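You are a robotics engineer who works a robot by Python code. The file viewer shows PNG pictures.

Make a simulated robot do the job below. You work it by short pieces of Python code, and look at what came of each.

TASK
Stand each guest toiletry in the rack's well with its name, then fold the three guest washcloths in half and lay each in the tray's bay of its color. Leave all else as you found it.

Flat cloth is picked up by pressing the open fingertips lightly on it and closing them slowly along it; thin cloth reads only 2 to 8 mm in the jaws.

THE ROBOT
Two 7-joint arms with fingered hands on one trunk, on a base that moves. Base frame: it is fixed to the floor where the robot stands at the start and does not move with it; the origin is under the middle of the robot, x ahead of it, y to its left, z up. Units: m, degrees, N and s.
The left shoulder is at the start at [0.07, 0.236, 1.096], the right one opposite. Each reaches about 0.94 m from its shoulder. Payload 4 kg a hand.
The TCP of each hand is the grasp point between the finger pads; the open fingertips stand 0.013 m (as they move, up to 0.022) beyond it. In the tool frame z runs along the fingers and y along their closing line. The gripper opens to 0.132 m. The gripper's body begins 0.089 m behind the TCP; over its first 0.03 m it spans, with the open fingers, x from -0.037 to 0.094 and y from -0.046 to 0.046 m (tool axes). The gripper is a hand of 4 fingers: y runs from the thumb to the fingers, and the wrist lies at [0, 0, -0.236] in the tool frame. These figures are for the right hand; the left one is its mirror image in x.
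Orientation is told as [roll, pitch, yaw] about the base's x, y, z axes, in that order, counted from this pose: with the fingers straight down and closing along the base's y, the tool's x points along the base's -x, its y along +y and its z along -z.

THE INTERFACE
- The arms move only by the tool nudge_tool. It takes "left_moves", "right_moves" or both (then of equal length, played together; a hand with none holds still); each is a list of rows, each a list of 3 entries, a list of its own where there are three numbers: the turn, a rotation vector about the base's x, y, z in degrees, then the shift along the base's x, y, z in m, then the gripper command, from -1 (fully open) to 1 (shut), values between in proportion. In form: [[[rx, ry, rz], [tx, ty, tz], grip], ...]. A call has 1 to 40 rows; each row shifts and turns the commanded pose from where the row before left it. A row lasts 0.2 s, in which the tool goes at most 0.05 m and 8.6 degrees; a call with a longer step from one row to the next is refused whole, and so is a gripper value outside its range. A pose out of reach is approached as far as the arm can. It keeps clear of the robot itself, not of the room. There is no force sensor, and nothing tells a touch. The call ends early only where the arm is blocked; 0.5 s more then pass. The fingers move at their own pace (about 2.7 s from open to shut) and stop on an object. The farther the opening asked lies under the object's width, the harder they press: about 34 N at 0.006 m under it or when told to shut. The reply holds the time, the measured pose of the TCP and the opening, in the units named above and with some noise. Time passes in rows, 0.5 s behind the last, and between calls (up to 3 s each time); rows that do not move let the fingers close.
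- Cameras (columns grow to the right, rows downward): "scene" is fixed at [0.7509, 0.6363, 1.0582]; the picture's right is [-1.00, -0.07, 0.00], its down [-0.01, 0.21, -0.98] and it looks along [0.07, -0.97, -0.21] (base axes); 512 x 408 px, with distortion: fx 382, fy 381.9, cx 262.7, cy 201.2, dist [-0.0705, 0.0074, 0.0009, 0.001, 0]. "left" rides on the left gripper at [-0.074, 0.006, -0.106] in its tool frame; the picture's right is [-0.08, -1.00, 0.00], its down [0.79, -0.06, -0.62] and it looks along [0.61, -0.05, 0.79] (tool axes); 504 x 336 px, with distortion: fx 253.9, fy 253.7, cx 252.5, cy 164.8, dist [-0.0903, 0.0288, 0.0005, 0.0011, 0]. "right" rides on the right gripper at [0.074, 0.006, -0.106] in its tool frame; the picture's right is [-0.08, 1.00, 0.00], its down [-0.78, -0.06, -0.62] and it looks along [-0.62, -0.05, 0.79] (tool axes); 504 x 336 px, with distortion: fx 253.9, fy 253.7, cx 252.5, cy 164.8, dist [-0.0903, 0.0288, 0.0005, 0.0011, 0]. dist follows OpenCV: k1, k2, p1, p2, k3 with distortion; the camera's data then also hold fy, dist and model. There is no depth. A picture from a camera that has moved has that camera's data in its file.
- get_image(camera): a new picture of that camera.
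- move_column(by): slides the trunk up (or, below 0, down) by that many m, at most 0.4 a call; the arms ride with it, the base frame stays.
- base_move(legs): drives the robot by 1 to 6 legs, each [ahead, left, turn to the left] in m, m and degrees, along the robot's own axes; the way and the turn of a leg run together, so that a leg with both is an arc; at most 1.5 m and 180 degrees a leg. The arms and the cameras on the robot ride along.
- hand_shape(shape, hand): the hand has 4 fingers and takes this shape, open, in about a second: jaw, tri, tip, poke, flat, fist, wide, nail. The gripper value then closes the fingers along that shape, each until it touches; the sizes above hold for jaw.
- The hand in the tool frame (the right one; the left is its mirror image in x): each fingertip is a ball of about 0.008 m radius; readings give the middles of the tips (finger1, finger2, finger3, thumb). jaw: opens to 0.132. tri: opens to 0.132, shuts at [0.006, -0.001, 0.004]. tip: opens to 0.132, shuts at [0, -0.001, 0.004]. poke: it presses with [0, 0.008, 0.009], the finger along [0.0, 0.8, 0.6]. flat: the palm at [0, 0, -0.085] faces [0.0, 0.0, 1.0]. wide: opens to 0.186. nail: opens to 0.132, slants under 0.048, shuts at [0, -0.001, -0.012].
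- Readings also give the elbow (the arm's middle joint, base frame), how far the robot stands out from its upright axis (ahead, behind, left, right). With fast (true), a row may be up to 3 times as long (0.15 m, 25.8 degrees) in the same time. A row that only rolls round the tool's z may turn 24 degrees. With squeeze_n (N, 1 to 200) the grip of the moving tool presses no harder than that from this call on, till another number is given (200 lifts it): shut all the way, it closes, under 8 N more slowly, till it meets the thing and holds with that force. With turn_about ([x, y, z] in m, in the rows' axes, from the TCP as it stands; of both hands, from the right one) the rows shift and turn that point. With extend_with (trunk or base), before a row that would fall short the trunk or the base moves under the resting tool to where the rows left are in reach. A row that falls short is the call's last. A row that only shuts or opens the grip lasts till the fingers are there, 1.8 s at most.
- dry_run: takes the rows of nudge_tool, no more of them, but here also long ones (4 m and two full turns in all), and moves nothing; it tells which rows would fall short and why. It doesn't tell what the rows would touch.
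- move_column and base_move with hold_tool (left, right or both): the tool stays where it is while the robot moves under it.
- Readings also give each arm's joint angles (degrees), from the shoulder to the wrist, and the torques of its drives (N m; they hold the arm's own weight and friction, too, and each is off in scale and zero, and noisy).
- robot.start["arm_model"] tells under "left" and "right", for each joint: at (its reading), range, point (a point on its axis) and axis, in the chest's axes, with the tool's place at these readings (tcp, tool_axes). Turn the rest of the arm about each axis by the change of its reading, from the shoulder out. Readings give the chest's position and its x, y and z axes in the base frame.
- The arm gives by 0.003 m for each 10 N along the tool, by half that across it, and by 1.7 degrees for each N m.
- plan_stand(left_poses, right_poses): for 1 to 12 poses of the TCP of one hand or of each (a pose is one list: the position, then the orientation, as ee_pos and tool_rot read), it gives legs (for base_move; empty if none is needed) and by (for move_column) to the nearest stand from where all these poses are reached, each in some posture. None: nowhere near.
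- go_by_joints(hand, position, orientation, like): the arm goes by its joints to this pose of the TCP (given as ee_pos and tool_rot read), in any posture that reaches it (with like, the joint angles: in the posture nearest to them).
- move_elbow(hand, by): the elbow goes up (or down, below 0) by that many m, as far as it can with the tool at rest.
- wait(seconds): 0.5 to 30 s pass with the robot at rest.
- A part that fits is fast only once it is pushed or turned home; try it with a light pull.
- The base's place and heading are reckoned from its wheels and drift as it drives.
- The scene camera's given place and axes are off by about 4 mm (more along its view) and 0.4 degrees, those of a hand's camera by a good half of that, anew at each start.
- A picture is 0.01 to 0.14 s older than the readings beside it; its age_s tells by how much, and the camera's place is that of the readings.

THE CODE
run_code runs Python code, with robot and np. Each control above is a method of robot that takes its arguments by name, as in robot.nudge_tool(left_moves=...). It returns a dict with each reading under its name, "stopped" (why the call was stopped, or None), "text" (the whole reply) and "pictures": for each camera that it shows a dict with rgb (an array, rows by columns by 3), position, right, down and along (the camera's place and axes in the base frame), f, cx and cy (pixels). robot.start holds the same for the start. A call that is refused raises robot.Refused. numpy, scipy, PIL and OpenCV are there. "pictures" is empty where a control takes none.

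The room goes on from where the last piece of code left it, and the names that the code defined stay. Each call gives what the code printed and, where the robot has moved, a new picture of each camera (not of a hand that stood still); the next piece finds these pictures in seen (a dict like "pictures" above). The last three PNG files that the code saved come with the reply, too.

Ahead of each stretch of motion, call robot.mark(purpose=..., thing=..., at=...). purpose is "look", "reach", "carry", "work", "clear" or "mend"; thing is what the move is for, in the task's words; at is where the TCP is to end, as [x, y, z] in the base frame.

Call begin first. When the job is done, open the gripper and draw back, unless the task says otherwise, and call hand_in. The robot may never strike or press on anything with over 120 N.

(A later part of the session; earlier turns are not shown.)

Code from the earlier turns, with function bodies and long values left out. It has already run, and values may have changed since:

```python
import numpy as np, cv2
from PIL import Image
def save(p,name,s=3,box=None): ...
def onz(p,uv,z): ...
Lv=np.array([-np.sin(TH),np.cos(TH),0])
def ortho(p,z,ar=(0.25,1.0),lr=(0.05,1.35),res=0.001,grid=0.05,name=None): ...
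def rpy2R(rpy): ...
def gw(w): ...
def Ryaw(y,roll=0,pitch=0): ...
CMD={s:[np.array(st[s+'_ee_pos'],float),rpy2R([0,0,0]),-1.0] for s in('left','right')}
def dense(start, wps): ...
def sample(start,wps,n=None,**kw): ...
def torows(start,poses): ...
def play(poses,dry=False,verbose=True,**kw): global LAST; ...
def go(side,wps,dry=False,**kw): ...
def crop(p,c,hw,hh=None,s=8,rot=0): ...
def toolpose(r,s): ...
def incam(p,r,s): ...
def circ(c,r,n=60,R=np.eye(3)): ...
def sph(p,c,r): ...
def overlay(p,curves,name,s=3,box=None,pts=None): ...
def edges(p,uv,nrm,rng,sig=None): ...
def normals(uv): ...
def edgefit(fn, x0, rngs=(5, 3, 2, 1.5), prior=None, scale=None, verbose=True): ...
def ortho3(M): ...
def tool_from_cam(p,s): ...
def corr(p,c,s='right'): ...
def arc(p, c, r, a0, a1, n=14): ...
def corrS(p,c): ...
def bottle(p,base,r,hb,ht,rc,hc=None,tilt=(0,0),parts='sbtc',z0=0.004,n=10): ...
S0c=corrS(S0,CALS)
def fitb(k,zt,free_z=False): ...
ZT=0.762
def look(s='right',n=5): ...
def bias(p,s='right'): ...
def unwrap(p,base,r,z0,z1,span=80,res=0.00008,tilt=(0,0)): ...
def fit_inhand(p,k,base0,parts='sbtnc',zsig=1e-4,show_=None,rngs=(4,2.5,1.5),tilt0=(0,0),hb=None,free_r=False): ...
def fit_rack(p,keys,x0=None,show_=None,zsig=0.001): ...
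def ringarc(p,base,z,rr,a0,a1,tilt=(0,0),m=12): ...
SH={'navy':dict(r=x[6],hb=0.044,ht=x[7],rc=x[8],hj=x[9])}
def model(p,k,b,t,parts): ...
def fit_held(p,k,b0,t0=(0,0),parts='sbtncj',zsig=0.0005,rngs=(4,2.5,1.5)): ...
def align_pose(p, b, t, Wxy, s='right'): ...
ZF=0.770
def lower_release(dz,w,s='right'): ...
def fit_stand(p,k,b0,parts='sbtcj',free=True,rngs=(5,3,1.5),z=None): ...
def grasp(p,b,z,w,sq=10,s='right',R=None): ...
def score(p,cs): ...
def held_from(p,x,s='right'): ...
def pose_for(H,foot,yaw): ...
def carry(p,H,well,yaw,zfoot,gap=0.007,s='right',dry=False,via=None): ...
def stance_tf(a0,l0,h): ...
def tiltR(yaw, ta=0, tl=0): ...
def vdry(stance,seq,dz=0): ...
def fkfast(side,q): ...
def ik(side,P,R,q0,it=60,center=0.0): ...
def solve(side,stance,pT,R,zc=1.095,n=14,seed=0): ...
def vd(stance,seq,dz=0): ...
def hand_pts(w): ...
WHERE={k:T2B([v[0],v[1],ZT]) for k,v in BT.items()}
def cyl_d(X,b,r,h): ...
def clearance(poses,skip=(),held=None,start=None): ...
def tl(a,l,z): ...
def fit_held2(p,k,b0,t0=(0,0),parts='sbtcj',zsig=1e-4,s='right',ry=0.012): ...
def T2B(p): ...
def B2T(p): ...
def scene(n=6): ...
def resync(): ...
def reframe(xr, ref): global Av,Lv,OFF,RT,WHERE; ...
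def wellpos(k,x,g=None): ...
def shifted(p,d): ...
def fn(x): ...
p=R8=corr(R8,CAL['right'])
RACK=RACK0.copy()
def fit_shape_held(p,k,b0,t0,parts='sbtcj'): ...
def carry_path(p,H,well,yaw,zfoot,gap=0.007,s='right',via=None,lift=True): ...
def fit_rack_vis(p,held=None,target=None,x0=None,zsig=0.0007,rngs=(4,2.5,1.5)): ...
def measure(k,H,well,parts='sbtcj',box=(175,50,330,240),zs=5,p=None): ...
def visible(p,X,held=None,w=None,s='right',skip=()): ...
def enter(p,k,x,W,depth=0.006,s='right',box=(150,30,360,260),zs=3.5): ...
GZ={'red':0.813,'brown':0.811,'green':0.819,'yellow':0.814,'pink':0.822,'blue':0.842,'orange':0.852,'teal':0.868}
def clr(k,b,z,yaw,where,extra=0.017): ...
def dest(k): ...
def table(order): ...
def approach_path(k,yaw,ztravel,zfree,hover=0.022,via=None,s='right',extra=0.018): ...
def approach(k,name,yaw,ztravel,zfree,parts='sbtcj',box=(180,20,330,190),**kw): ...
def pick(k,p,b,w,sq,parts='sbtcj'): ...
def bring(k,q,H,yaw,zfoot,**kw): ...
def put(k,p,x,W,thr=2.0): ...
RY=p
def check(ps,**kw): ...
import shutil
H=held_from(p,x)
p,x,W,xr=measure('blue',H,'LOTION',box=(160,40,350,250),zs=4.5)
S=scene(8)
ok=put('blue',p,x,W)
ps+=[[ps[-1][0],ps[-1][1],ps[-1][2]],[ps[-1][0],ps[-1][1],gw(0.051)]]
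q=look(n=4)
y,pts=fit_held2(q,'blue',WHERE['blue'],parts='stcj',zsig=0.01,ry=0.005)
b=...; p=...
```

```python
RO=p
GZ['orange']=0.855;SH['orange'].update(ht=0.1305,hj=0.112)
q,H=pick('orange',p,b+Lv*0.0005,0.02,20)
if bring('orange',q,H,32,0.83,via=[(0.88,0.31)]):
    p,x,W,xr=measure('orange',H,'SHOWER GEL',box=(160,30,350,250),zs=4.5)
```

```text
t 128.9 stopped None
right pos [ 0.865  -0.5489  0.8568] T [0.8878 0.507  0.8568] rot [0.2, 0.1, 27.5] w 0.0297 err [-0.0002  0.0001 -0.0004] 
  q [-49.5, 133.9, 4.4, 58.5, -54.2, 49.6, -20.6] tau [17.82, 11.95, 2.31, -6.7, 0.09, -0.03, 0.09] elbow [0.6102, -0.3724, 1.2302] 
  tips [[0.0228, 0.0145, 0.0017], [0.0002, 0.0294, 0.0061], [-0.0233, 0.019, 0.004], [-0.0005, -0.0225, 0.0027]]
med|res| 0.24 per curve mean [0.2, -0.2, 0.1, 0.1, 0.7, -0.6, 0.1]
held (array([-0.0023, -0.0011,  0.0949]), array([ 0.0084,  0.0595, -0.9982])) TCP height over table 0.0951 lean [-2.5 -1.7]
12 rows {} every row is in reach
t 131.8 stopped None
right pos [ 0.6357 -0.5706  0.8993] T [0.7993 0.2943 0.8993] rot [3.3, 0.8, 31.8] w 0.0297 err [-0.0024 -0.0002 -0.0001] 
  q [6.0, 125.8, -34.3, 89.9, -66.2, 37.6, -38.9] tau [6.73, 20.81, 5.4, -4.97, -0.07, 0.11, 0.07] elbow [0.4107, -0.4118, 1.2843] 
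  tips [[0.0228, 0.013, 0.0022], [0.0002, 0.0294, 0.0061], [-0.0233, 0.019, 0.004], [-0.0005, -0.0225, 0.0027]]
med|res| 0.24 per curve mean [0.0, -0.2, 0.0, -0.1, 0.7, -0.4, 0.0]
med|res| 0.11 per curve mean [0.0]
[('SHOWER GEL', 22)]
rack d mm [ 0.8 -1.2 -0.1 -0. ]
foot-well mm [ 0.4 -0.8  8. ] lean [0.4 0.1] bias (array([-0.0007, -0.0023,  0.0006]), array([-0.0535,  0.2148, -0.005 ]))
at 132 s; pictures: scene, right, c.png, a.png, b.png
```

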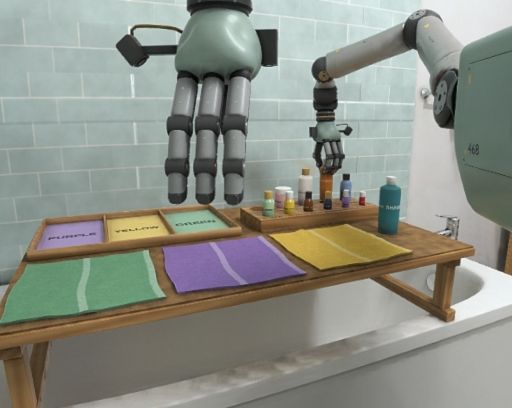

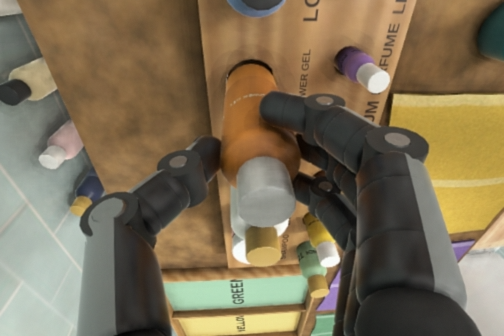

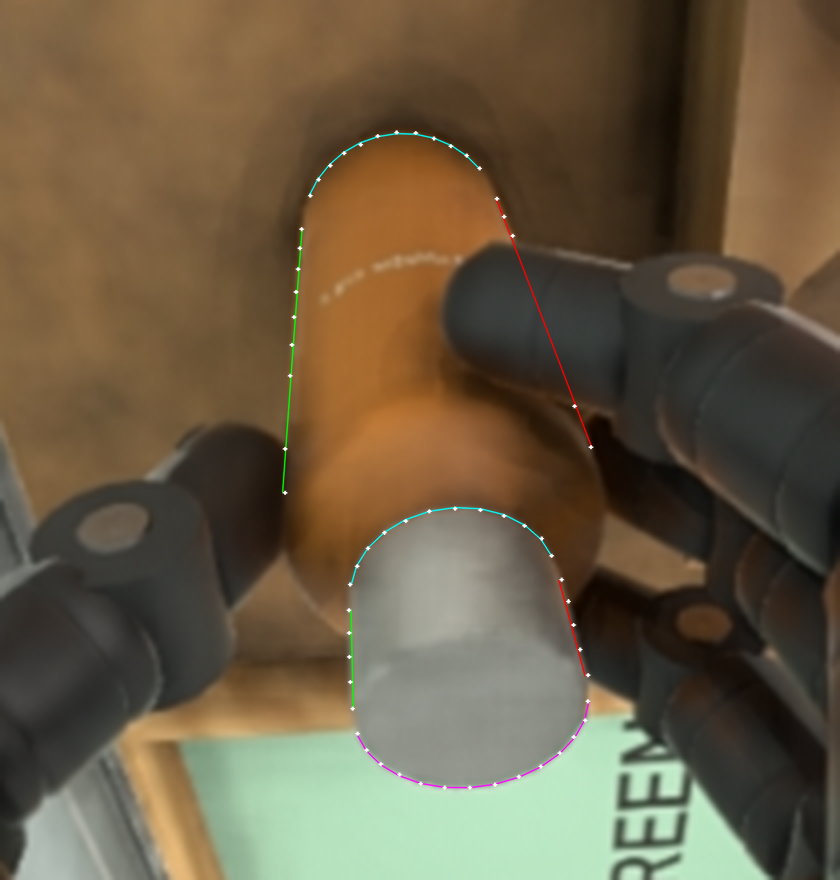

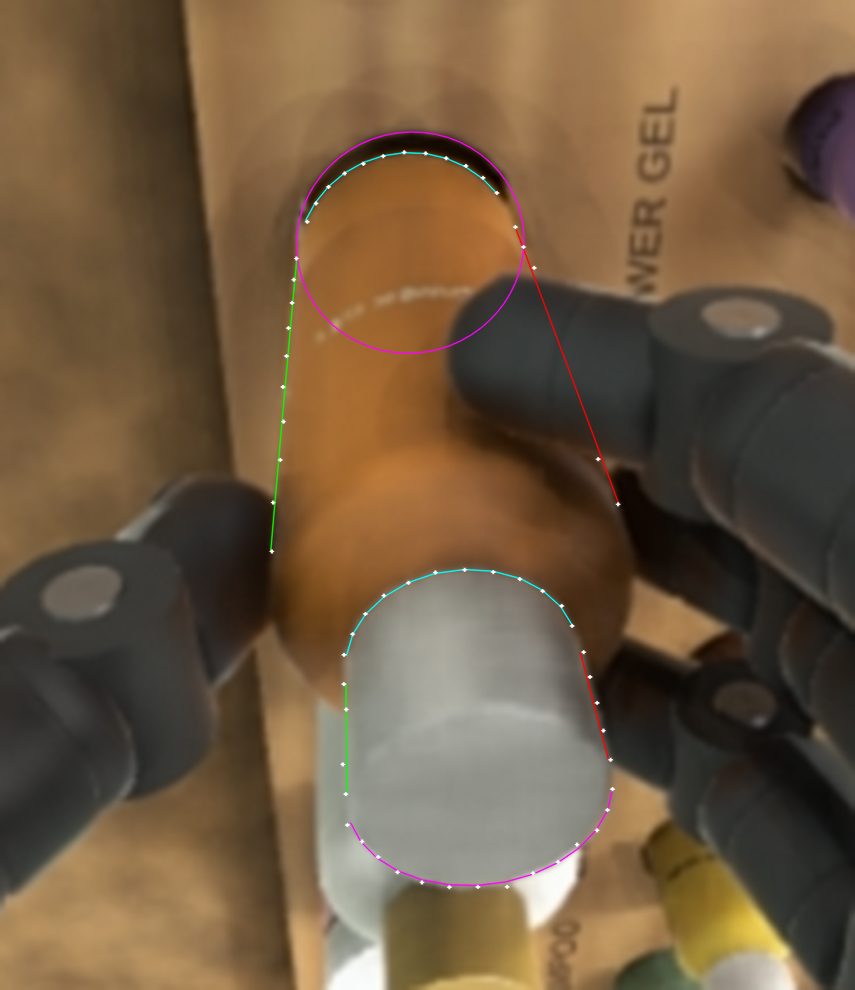

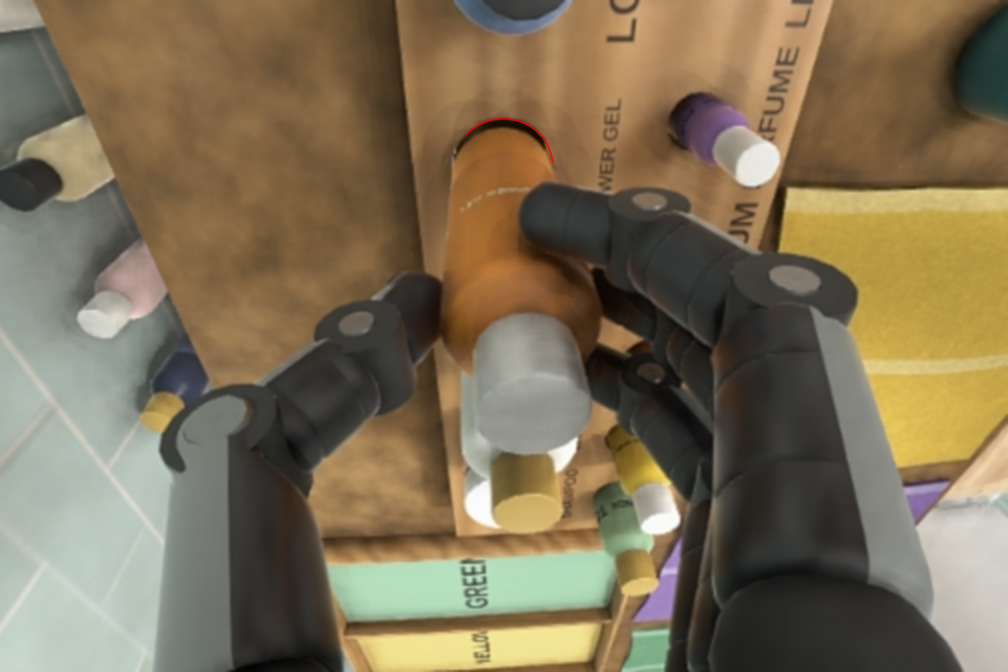

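```python
ok=put('orange',p,x,W);print(ok)
SH['teal']=dict(r=0.0268,hb=0.112,ht=0.150,rc=0.012,hj=0.131)
if ok:
    ps=approach_path('teal',15,0.94,0.915);tb=WHERE['teal']
    ps2=ps+sample(ps[-1],[dict(p=[tb[0],tb[1],0.872])]);check(ps2)
    ps3=sample(ps2[-1],[dict(p=[tb[0],tb[1],0.91],b=0.015),dict(p=tl(0.61,0.42,0.95),b=0.06),dict(p=tl(0.70,0.53,1.0),b=0.04),dict(p=tl(0.795,0.528,1.0),R=Ryaw(28),b=0.02),dict(p=tl(0.795,0.528,0.88))])
    print(len(ps2),len(ps3));print(robot.dry_run(right_moves=torows(CMD['right'],ps2[::2]+ps3))['text'])
```

```text
med|res| 0.19 per curve mean [-0.1, -0.0, -0.1, 0.7, 0.0, -0.0]
cap moved px [-0.5  0. ] foot-well mm [ 1.   0.5 -6. ] lean [0.4 0. ] tau [6.8, 20.56, 5.29, -4.54, 0.05, -0.02, 0.09] bias (array([ 0.0004, -0.0025,  0.0005]), array([ 0.3655,  0.3291, -0.078 ]))
t 135.7 stopped None
right pos [ 0.6365 -0.5689  0.8654] T [0.7982 0.2958 0.8654] rot [3.3, 0.8, 31.8] w 0.0546 err [-0.0011  0.      0.0005] 
  q [6.6, 122.5, -35.9, 91.3, -64.1, 33.8, -37.0] tau [6.22, 19.81, 5.03, -4.39, -0.02, 0.04, 0.04] elbow [0.4114, -0.4247, 1.269] 
  tips [[0.0226, 0.0354, 0.0065], [0.0001, 0.0362, 0.0048], [-0.0227, 0.0353, 0.0052], [-0.0001, -0.0364, 0.0033]]
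True
15 rows {'teal': (0.0075, 15), 'orange': (0.0023, 1)} every row is in reach
15 18
every row is in reach
right fingertips at the last pose, as now bent (base frame): [[0.803, -0.437, 0.874], [0.823, -0.426, 0.875], [0.844, -0.416, 0.875], [0.857, -0.49, 0.877]]
at 136 s; pictures: scene, right, a.png
```

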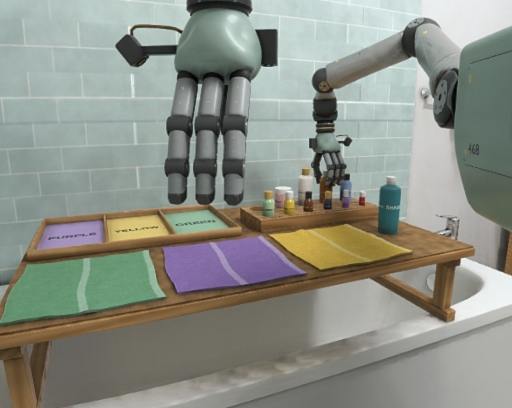

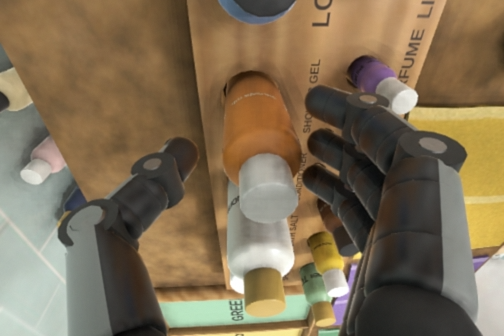

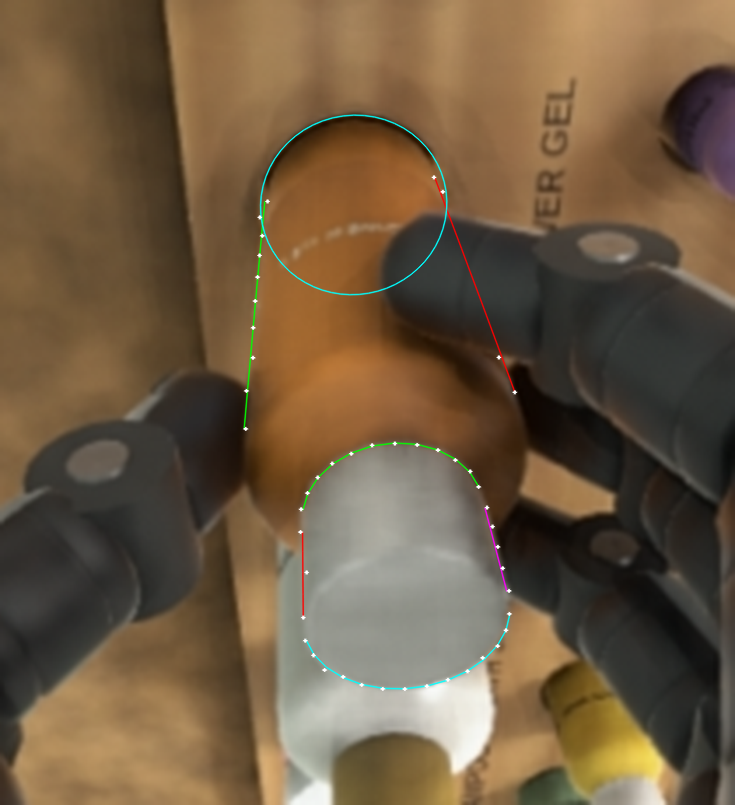

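```python
p,b=approach('teal','shampoo',15,0.94,0.915,box=(160,0,350,190))
```

```text
11 rows {'teal': (0.0227, 9), 'orange': (0.0023, 1)} every row is in reach
t 138.5 stopped None
right pos [ 0.4644 -0.4298  0.9365] T [0.5946 0.2092 0.9365] rot [-0.1, 0.0, 14.8] w 0.0701 err [-0.002   0.0014  0.0001] 
  q [56.0, 146.7, -53.0, 134.0, -80.3, 30.7, -16.2] tau [-5.24, 8.0, 5.08, -4.12, 0.16, -0.02, 0.07] elbow [0.1888, -0.3291, 1.2644] 
  tips [[0.0228, 0.0438, 0.0057], [-0.0004, 0.0429, 0.0052], [-0.0225, 0.0431, 0.0046], [0.0004, -0.0447, 0.0032]]
med|res| 0.59 per curve mean [-0.5, -0.4, None, 0.3, 1.3, None, 0.9]
found [0.5997 0.2114 0.762 ] was [0.5968 0.2103 0.762 ] {'r': 0.0268, 'hb': 0.112, 'ht': 0.15, 'rc': 0.0119, 'hj': 0.1312} bias (array([-0.0018,  0.0007,  0.0006]), array([ 0.0151, -0.1285, -0.1371]))
at 139 s; pictures: scene, right, a.png
```

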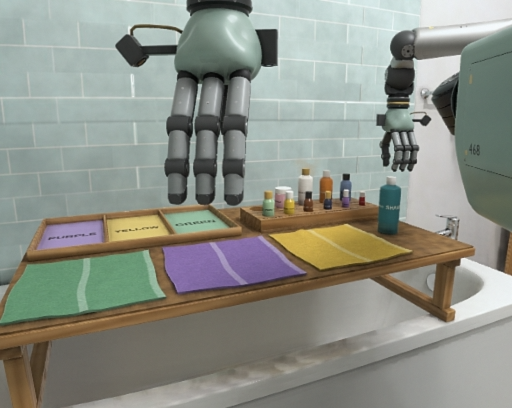

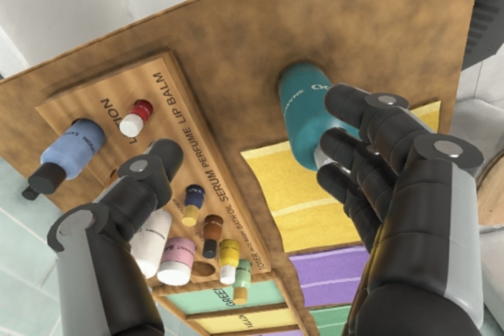

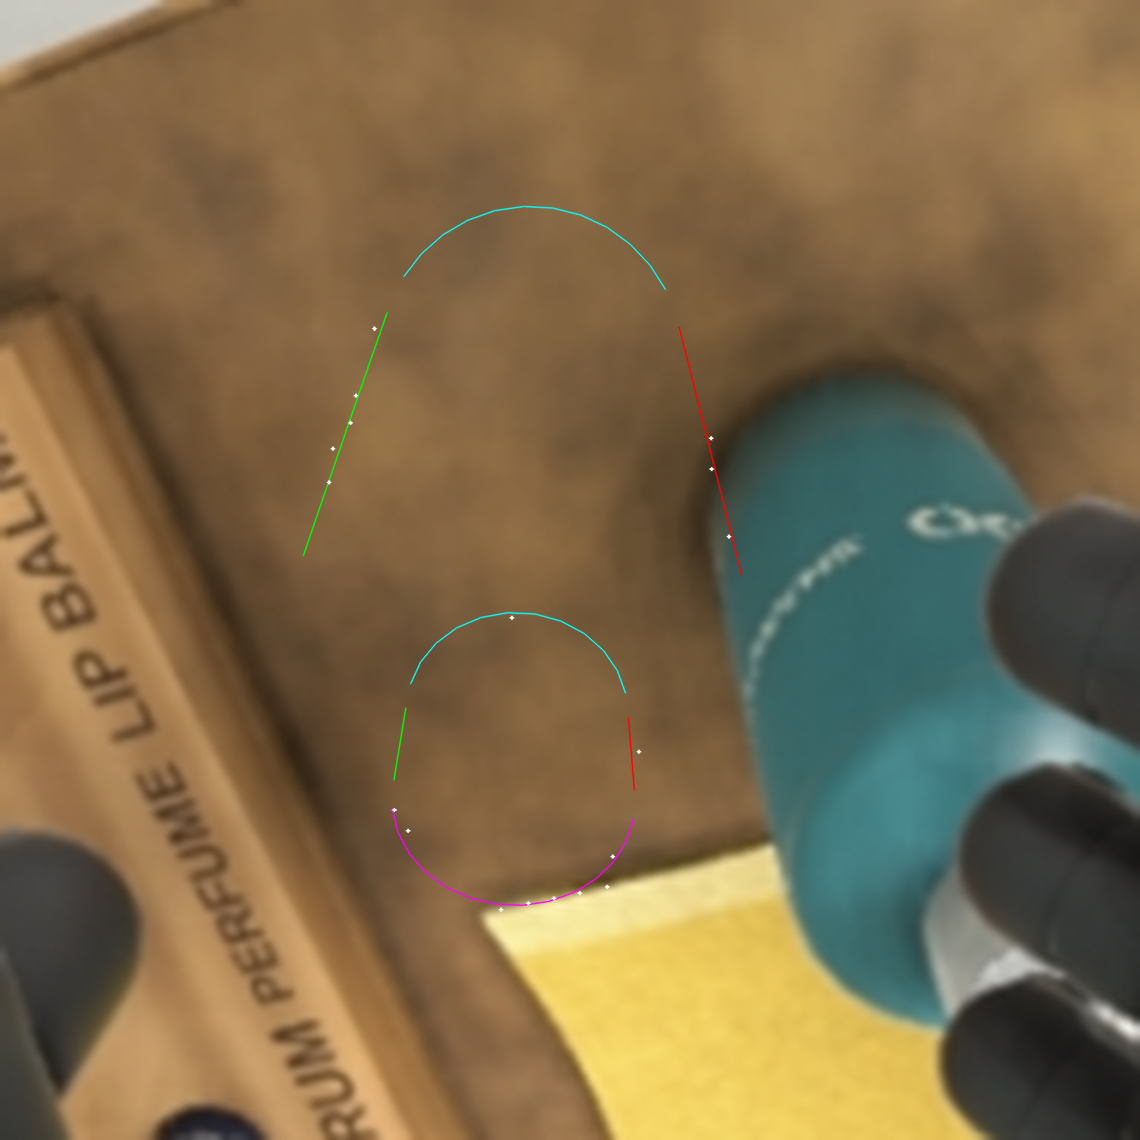

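```python
SH['teal']=dict(r=0.0268,hb=0.112,ht=0.150,rc=0.012,hj=0.131)
S=scene(8)
g=onz(p,(305,60),ZT); print(B2T(g))
def fn(x): return [(p,c,1) for c in model(p,'teal',[x[0],x[1],ZT],(0,0),'bs')]+[(S,c,0.5) for c in model(S,'teal',[x[0],x[1],ZT],(0,0),'sbtc')]
d=g-p['position'];d[2]=0;g=g+d/np.linalg.norm(d)*0.0268
x,pts=edgefit(fn,g[:2],rngs=(5,3,1.5));b=np.r_[x,ZT];print(B2T(b),B2T(b)-B2T(WHERE['teal']))
overlay(p,model(p,'teal',b,(0,0),'sbtcj'),'a.png',6,(250,40,400,210))
i1=overlay(S0c,[],None,8,(360,160,450,250));i2=overlay(S,model(S,'teal',b,(0,0),'sbtcj'),None,8,(360,160,450,250));Image.fromarray(np.hstack([i1,i2])).save('b.png')
WHERE['teal']=b
for yaw,z in ((15,0.934),(15,0.925),(0,0.925)):
    ps=sample(CMD['right'],[dict(p=[b[0],b[1],z],R=Ryaw(yaw),b=0.01),dict(p=[b[0],b[1],0.872])]);check(ps)
```

```text
[0.5415 0.2291 0.762 ]
med|res| 0.58 per curve mean [-0.1, 0.0, -0.2, None, -0.4, -0.2, -0.1, 1.2, 0.4]
[0.5352 0.2524 0.762 ] [-0.0617  0.0421  0.    ]
6 rows {'teal': (0.0075, 6)} right hand would fall short: row 3, 4, 5, 6 (row 3: joint 2, 4 at its end (1 is at the shoulder); short by 0.019 m and 0.0 degrees; the last pose is in reach with the trunk moved by -0.15 m; with extend_with the robot looks for a place from which the rows are in reach)
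6 rows {'teal': (0.0051, 3)} right hand would fall short: row 3, 4, 5, 6 (row 3: joint 4, 5 at its end (1 is at the shoulder); short by 0.015 m and 0.0 degrees; the last pose is in reach with the trunk moved by -0.15 m; with extend_with the robot looks for a place from which the rows are in reach)
6 rows {'teal': (0.004, 3)} right hand would fall short: row 3, 4, 5, 6 (row 3: joint 4, 5 at its end (1 is at the shoulder); short by 0.015 m and 3.0 degrees; the last pose is in reach with the trunk moved by -0.15 m; with extend_with the robot looks for a place from which the rows are in reach)
at 139 s; pictures: scene, a.png, b.png
```

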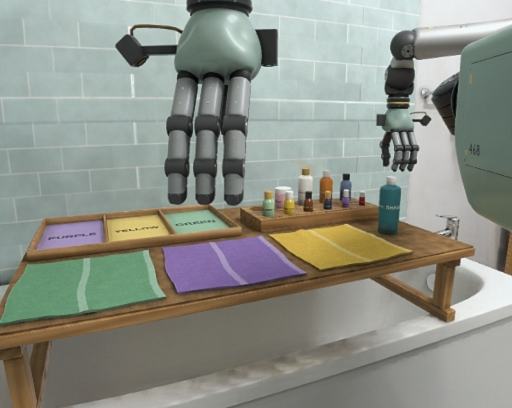

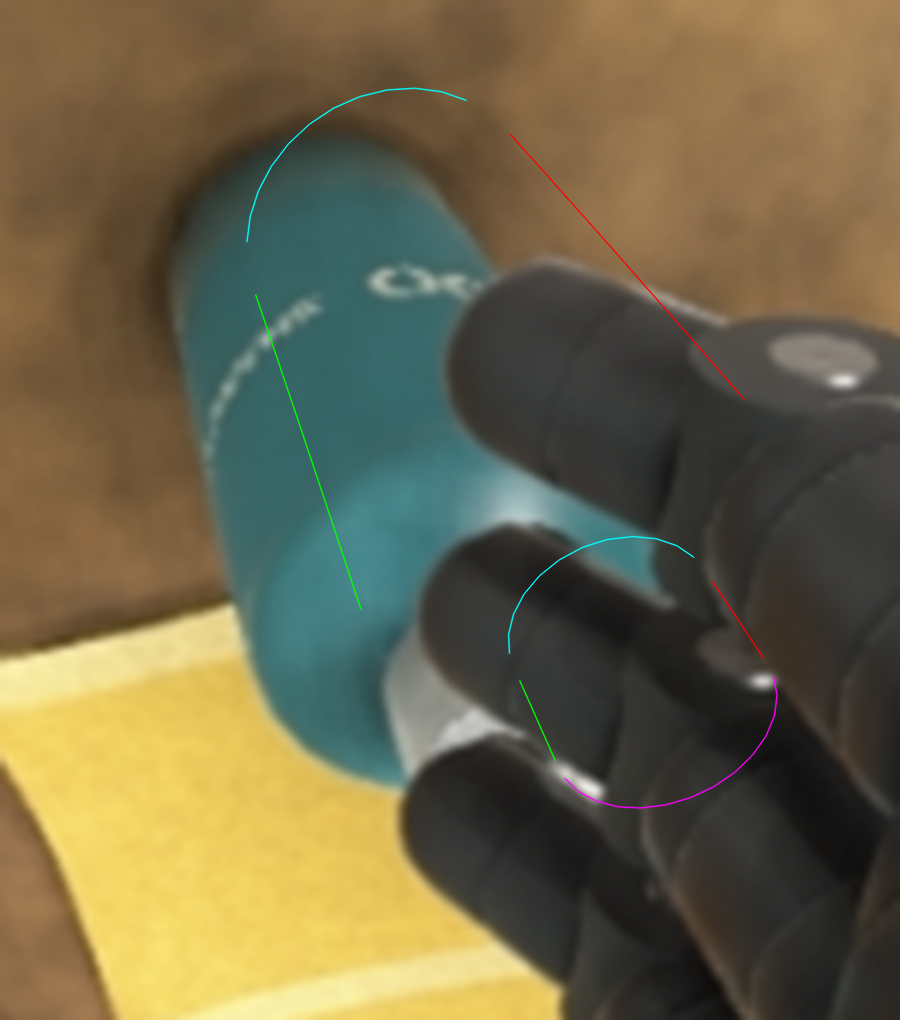

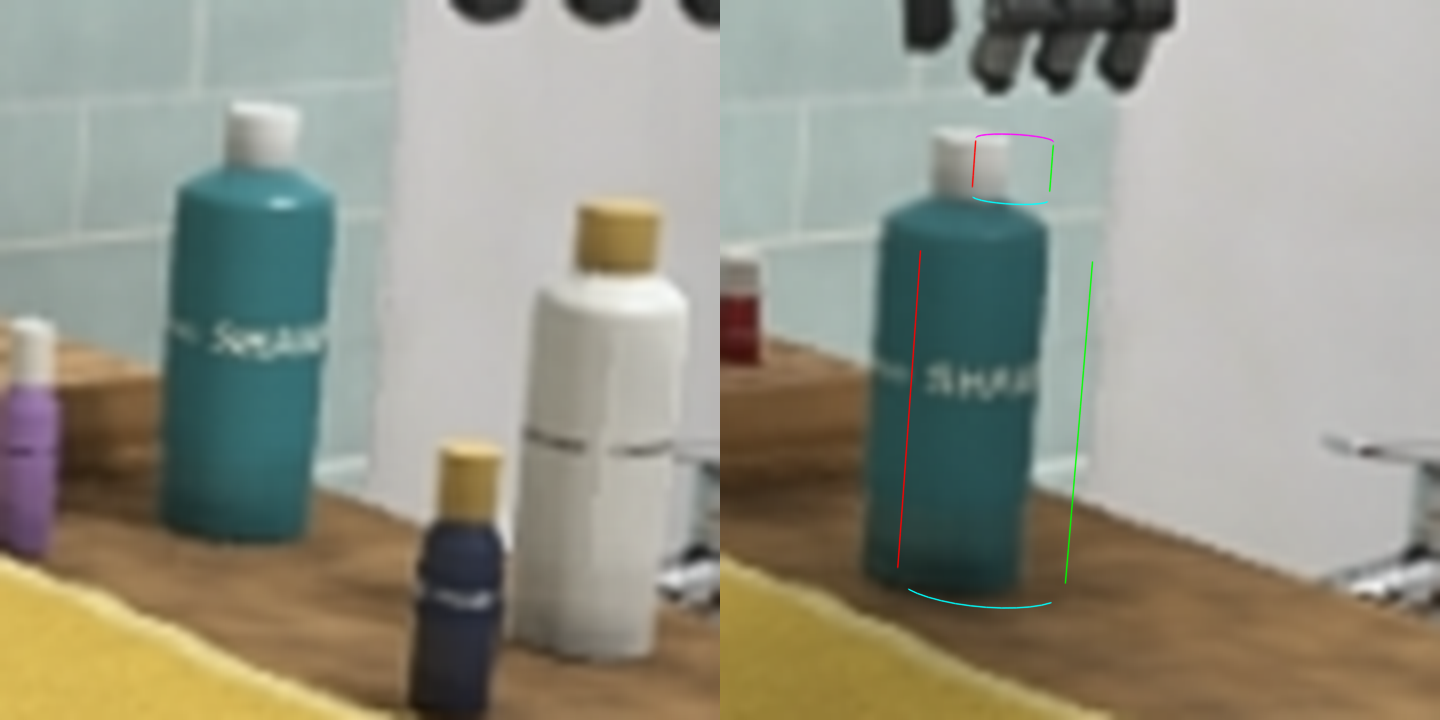

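```python
G=[T2B([a_,l_,ZT]) for a_ in np.arange(0.535,0.565,0.002) for l_ in np.arange(0.245,0.275,0.002)]
g=max(G,key=lambda b:score(p,model(p,'teal',b,(0,0),'bs'))+score(S,model(S,'teal',b,(0,0),'sbtc')))
x,pts=edgefit(fn,g[:2],rngs=(2,1.5));b=np.r_[x,ZT];print(B2T(b))
i1=overlay(p,model(p,'teal',b,(0,0),'sbtcj'),None,4.5,(250,40,400,200));i2=overlay(S,model(S,'teal',b,(0,0),'sbtcj'),None,8,(360,160,450,250));Image.fromarray(np.hstack([i1,i2])).save('b.png')
WHERE['teal']=b
for dz in (0,0.05,0.1,-0.05,-0.1):
    ps=sample(CMD['right'],[dict(p=[b[0],b[1],0.93-dz],R=Ryaw(15),b=0.01),dict(p=[b[0],b[1],0.872-dz])]);print(dz,robot.dry_run(right_moves=torows(CMD['right'],ps))['text'].split('\n')[0][:160])
```

```text
med|res| 0.34 per curve mean [0.7, -0.3, 0.3, -0.3, -0.0, -0.7, 0.2, -0.3, -0.1]
[0.5509 0.2566 0.762 ]
0 right hand would fall short: row 3, 4, 5, 6 (row 3: joint 4, 5 at its end (1 is at the shoulder); short by 0.007 m and 0.0 degrees; the last pose is in reach wi
0.05 right hand would fall short: row 4, 5, 7 (row 4: joint 4, 5 at its end (1 is at the shoulder); short by 0.027 m and 0.0 degrees; the last pose is in reach with 
0.1 right hand would fall short: row 4, 5 (row 4: joint 4, 5 at its end (1 is at the shoulder); short by 0.007 m and 0.0 degrees; the last pose is in reach with the
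-0.05 right hand would fall short: row 5 (row 5: joint 4, 5 at its end (1 is at the shoulder); short by 0.024 m and 0.0 degrees; the last pose is in reach with the tr
-0.1 right hand would fall short: row 3, 4 (row 3: joint 2, 5 at its end (1 is at the shoulder); short by 0.033 m and 0.0 degrees; another posture of the arm reaches
at 139 s; pictures: scene, b.png
```

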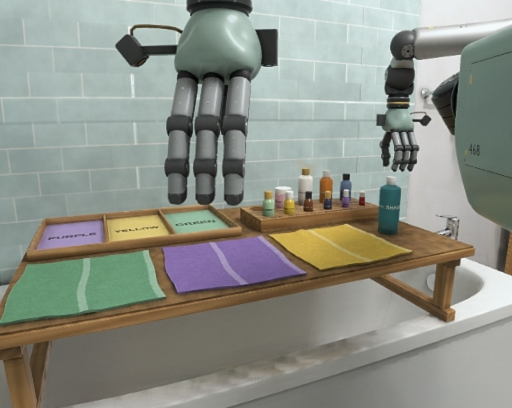

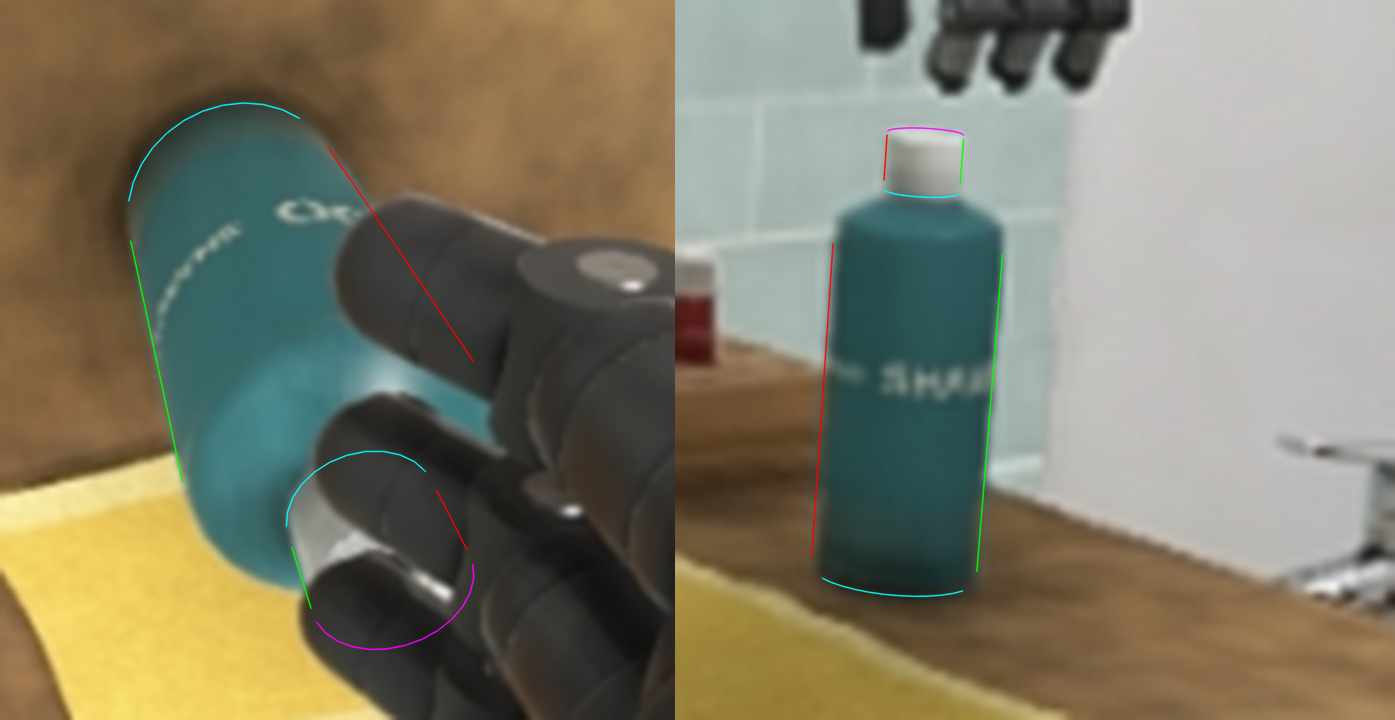

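```python
for roll in (3,4.5,6):
  for yaw in (15,28):
    Rg=rpy2R([roll,0,yaw])
    ps=sample(CMD['right'],[dict(p=[b[0],b[1],0.932],R=Rg,b=0.005),dict(p=[b[0],b[1],0.872])]);ps+=sample(ps[-1],[dict(p=[b[0],b[1],0.905],b=0.015),dict(p=tl(0.61,0.42,0.95),b=0.06),dict(p=tl(0.70,0.53,1.0))])
    print(roll,yaw,len(ps),robot.dry_run(right_moves=torows(CMD['right'],ps))['text'].split('\n')[0][:160])
```

```text
3 15 18 right hand would fall short: row 4, 5 (row 4: joint 4, 5 at its end (1 is at the shoulder); short by 0.007 m and 0.0 degrees; another posture of the arm reaches
3 28 18 right hand would fall short: row 4, 5 (row 4: joint 4, 5 at its end (1 is at the shoulder); short by 0.006 m and 0.0 degrees; another posture of the arm reaches
4.5 15 18 every row is in reach
4.5 28 18 every row is in reach
6 15 18 every row is in reach
6 28 18 every row is in reach
at 139 s; pictures: scene
```

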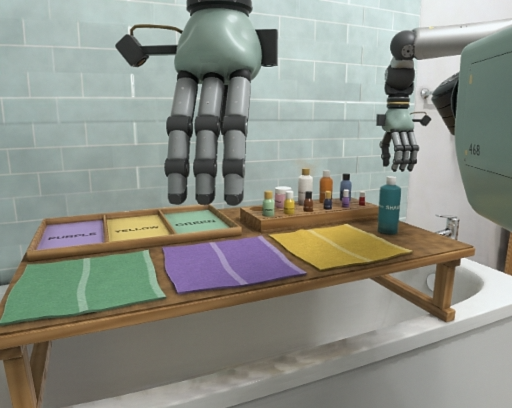

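```python
Rg=rpy2R([5.2,0,24])
ps=sample(CMD['right'],[dict(p=tl(0.558,0.228,0.936),R=rpy2R([4,0,20]),g=gw(0.074),v=0.12,b=0.02),dict(p=[b[0],b[1],0.931],R=Rg,v=0.1,b=0.006),dict(p=[b[0],b[1],0.918],v=0.06)])
if check(ps):
    robot.mark(purpose='reach',thing='shampoo',at=[b[0],b[1],0.872]);play({'right':ps})
    p=look(n=8);b,pts=fit_stand(p,'teal',b);print(B2T(b),SH['teal'],bias(p))
    overlay(p,model(p,'teal',b,(0,0),'sbtcj'),'a.png',5,(150,0,360,210),pts=pts)
```

```text
6 rows {'teal': (0.011, 1)} every row is in reach
t 140.2 stopped None
right pos [ 0.4846 -0.3674  0.9188] T [0.549  0.2563 0.9188] rot [5.2, 0.2, 23.8] w 0.0734 err [-0.0011  0.0016  0.0008] 
  q [52.7, 143.5, -49.1, 141.9, -76.2, 34.7, -12.1] tau [-3.18, 8.95, 4.43, -3.81, 0.12, 0.0, 0.03] elbow [0.2062, -0.3402, 1.2717] 
  tips [[0.0235, 0.0458, 0.006], [0.0001, 0.0448, 0.0049], [-0.0233, 0.0451, 0.0048], [-0.0004, -0.0453, 0.0026]]
med|res| 0.22 per curve mean [0.1, -0.2, 0.8, 0.1, 0.2, -0.1, 0.1]
[0.5514 0.2554 0.762 ] {'r': np.float64(0.026798028721560015), 'hb': 0.112, 'ht': np.float64(0.1497293169512372), 'rc': np.float64(0.011824466042176742), 'hj': np.float64(0.13164912701432283)} (array([-0.0003, -0.0013,  0.0015]), array([ 0.0009,  0.3626, -0.1534]))
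at 140 s; pictures: scene, right, a.png
```

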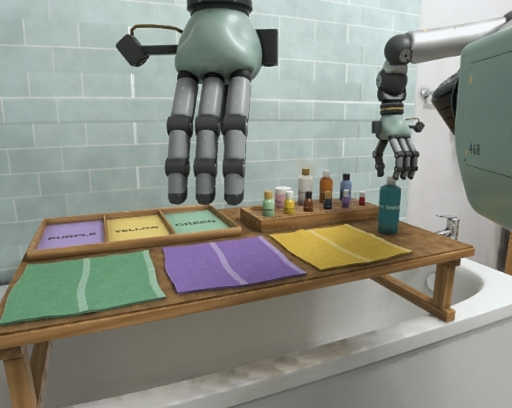

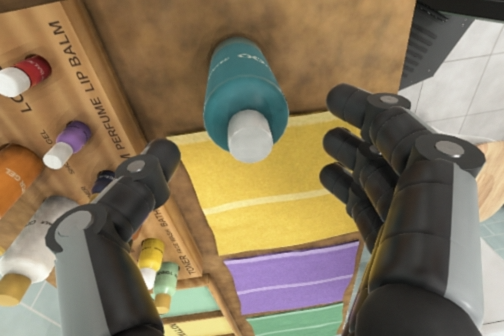

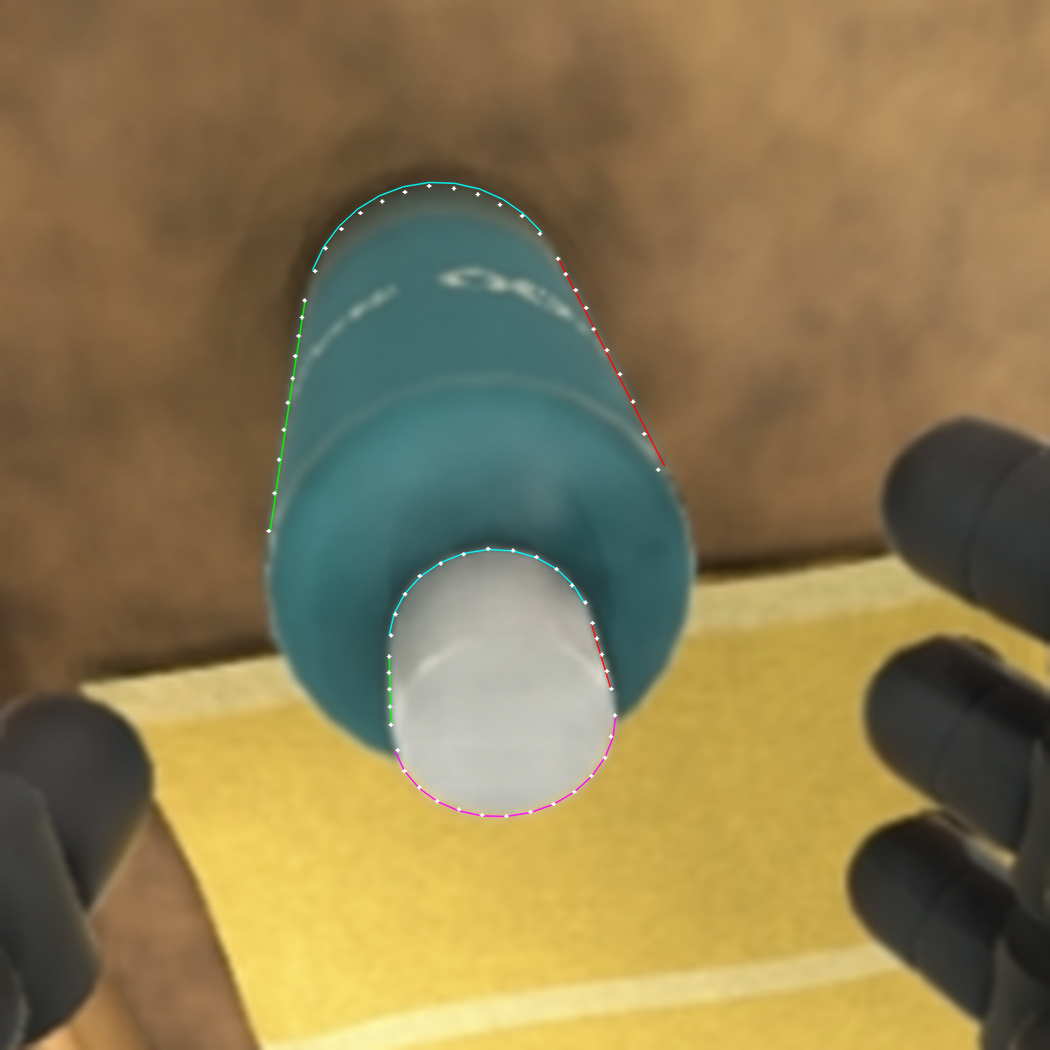

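```python
RT_teal=p;GZ['teal']=0.872
d=bias(p)[0]
if check(sample(CMD['right'],[dict(p=np.r_[b[:2],GZ['teal']]-d)])):
    q,H=pick('teal',p,b,0.036,26)
    Wt=wellpos('SHAMPOO',RACK);Pt,Rt=pose_for(H,Wt+[0,0,0.007],28);p0=CMD['right'][0]
    ps=sample(CMD['right'],[dict(p=p0+[0,0,0.033],v=0.12,b=0.015),dict(p=tl(0.61,0.43,0.965),b=0.06),dict(p=tl(0.67,0.51,0.997),b=0.03),dict(p=np.r_[Pt[:2],0.997],R=Rt,b=0.02),dict(p=Pt,v=0.1)])
    if check(ps,held=('teal',H)):
        robot.mark(purpose='carry',thing='shampoo',at=list(Pt-[0,0,0.034]));play({'right':ps});del WHERE['teal']
        p,x,W,xr=measure('teal',H,'SHAMPOO',box=(150,10,360,250),zs=4)
```

```text
4 rows {'teal': (0.008, 4)} every row is in reach
t 142.8 stopped None
right pos [ 0.4851 -0.3694  0.8686] T [0.551  0.2558 0.8686] rot [5.2, 0.2, 23.8] w 0.0441 err [-0.0002 -0.0008 -0.0019] 
  q [53.8, 139.5, -58.9, 143.2, -72.3, 24.9, -10.6] tau [-3.74, 8.36, 5.07, -3.13, 0.03, 0.25, 0.08] elbow [0.2169, -0.3638, 1.2531] 
  tips [[0.0232, 0.0253, 0.0036], [0.0, 0.0357, 0.0056], [-0.0233, 0.0266, 0.0035], [0.0002, -0.0291, 0.0023]]
med|res| 0.24 per curve mean [1.0, -0.3, 0.2, 0.1, 0.2, -0.1, 0.0]
held (array([-0.0008, -0.0089,  0.1071]), array([ 0.0123,  0.1118, -0.9936])) TCP height over table 0.1074 lean [-0.8 -0.8]
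18 rows {} every row is in reach
t 146.7 stopped None
right pos [ 0.842  -0.4594  0.9122] T [0.798  0.5287 0.9122] rot [6.5, 0.7, 27.9] w 0.0437 err [0.     0.0007 0.0003] 
  q [-35.5, 137.3, 2.7, 74.5, -60.4, 52.5, -15.2] tau [18.08, 13.58, 3.88, -6.26, -0.01, 0.14, 0.12] elbow [0.5791, -0.3599, 1.2887] 
  tips [[0.0232, 0.0253, 0.0036], [-0.0002, 0.0343, 0.0047], [-0.0233, 0.0266, 0.0035], [0.0001, -0.03, 0.003]]
med|res| 0.24 per curve mean [0.7, -0.1, 0.1, -0.5, 0.2, -0.1, 0.1]
med|res| 0.14 per curve mean [0.0]
[('SHAMPOO', 25)]
rack d mm [ 2.2 -1.1  0.3  0. ]
foot-well mm [-0.   2.7  7.1] lean [0.8 0.2] bias (array([ 0.0006, -0.0006,  0.0001]), array([ 0.2549,  0.0954, -0.1289]))
at 147 s; pictures: scene, right, c.png, a.png, b.png
```

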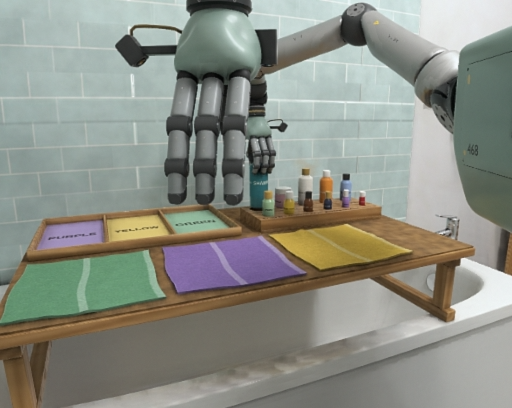

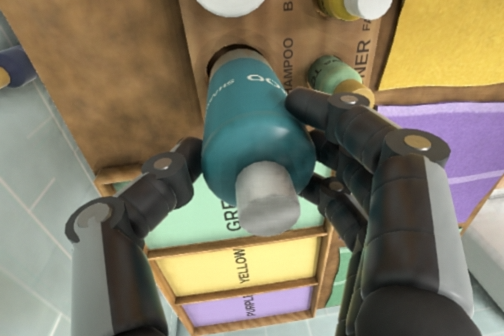

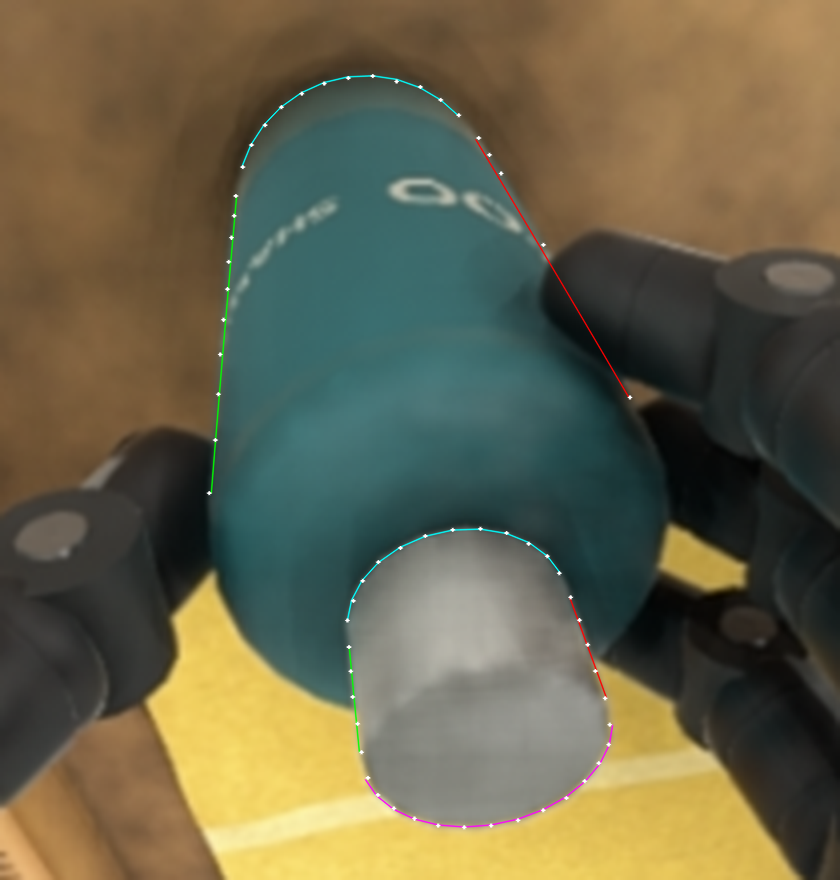

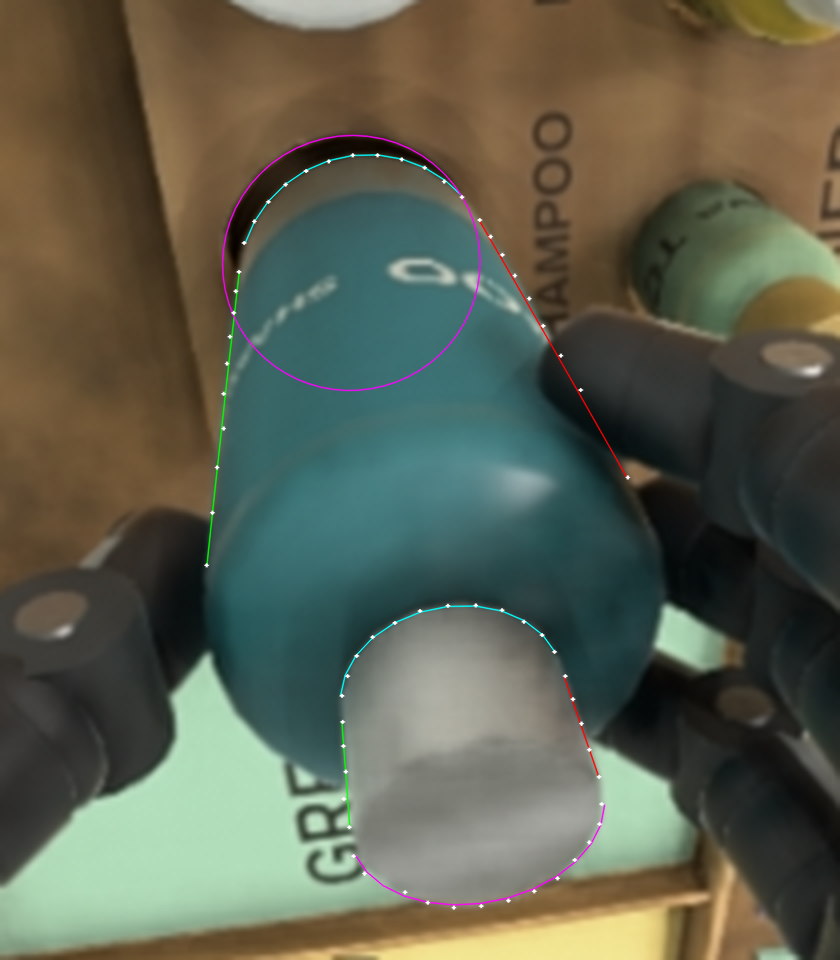

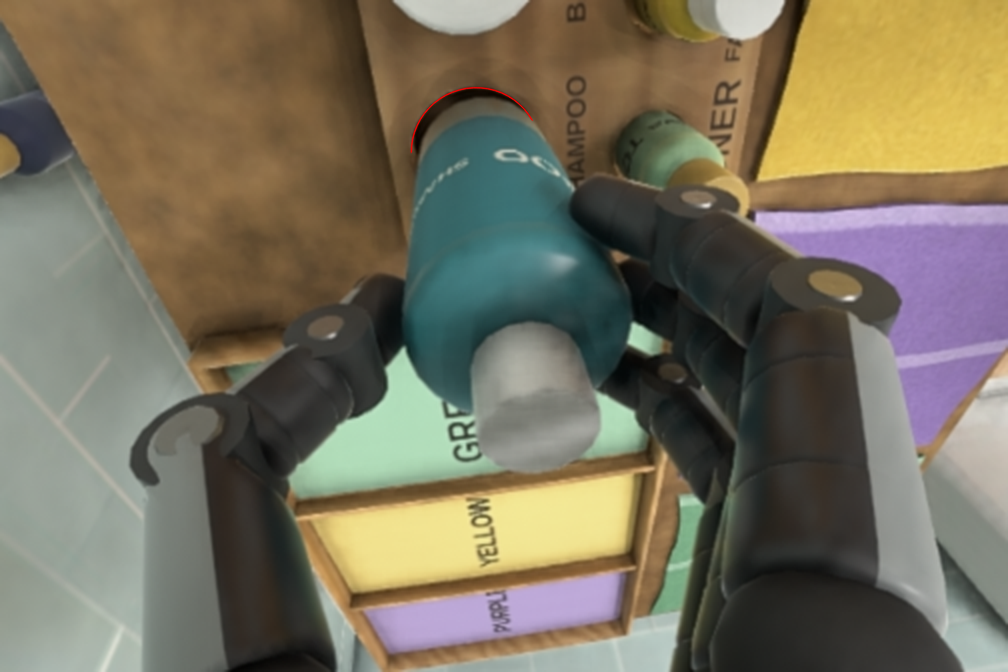

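```python
RS=p
ok=put('teal',p,x,W);print(ok)
S=scene(8)
ortho(S,ZT+0.004,(0.33,1.03),(0.28,1.18),0.0006,name='b.png',grid=0.05)
ims=[ortho(p_,ZT+0.004,(0.33,1.03),(0.28,1.18),0.0011,grid=0.05) for p_ in (R8,RY,RT_teal,RO)]
Image.fromarray(np.vstack([np.hstack(ims[:2]),np.hstack(ims[2:])])).save('c.png')
```

```text
med|res| 0.2 per curve mean [-0.0, -0.0, 0.2, 0.0, 0.0, 0.3]
cap moved px [ 0.  -0.4] foot-well mm [-3.1  0.8 -5.5] lean [-0.3  0.3] tau [17.85, 13.45, 3.73, -6.1, -0.01, 0.09, 0.1] bias (array([-0.0023,  0.0006,  0.0006]), array([ 0.0636,  0.2364, -0.0676]))
t 150.5 stopped None
right pos [ 0.8408 -0.4606  0.8775] T [0.7985 0.5271 0.8775] rot [5.6, 1.1, 28.0] w 0.0679 err [-0.0009  0.0008 -0.0008] 
  q [-37.7, 134.9, 4.1, 76.6, -57.9, 47.7, -12.7] tau [16.11, 12.67, 3.51, -5.53, -0.01, 0.13, 0.06] elbow [0.5802, -0.3658, 1.2717] 
  tips [[0.0228, 0.0422, 0.005], [-0.0004, 0.0426, 0.006], [-0.0229, 0.0412, 0.0041], [0.0008, -0.0434, 0.0043]]
True
at 151 s; pictures: scene, right, a.png, b.png, c.png
```

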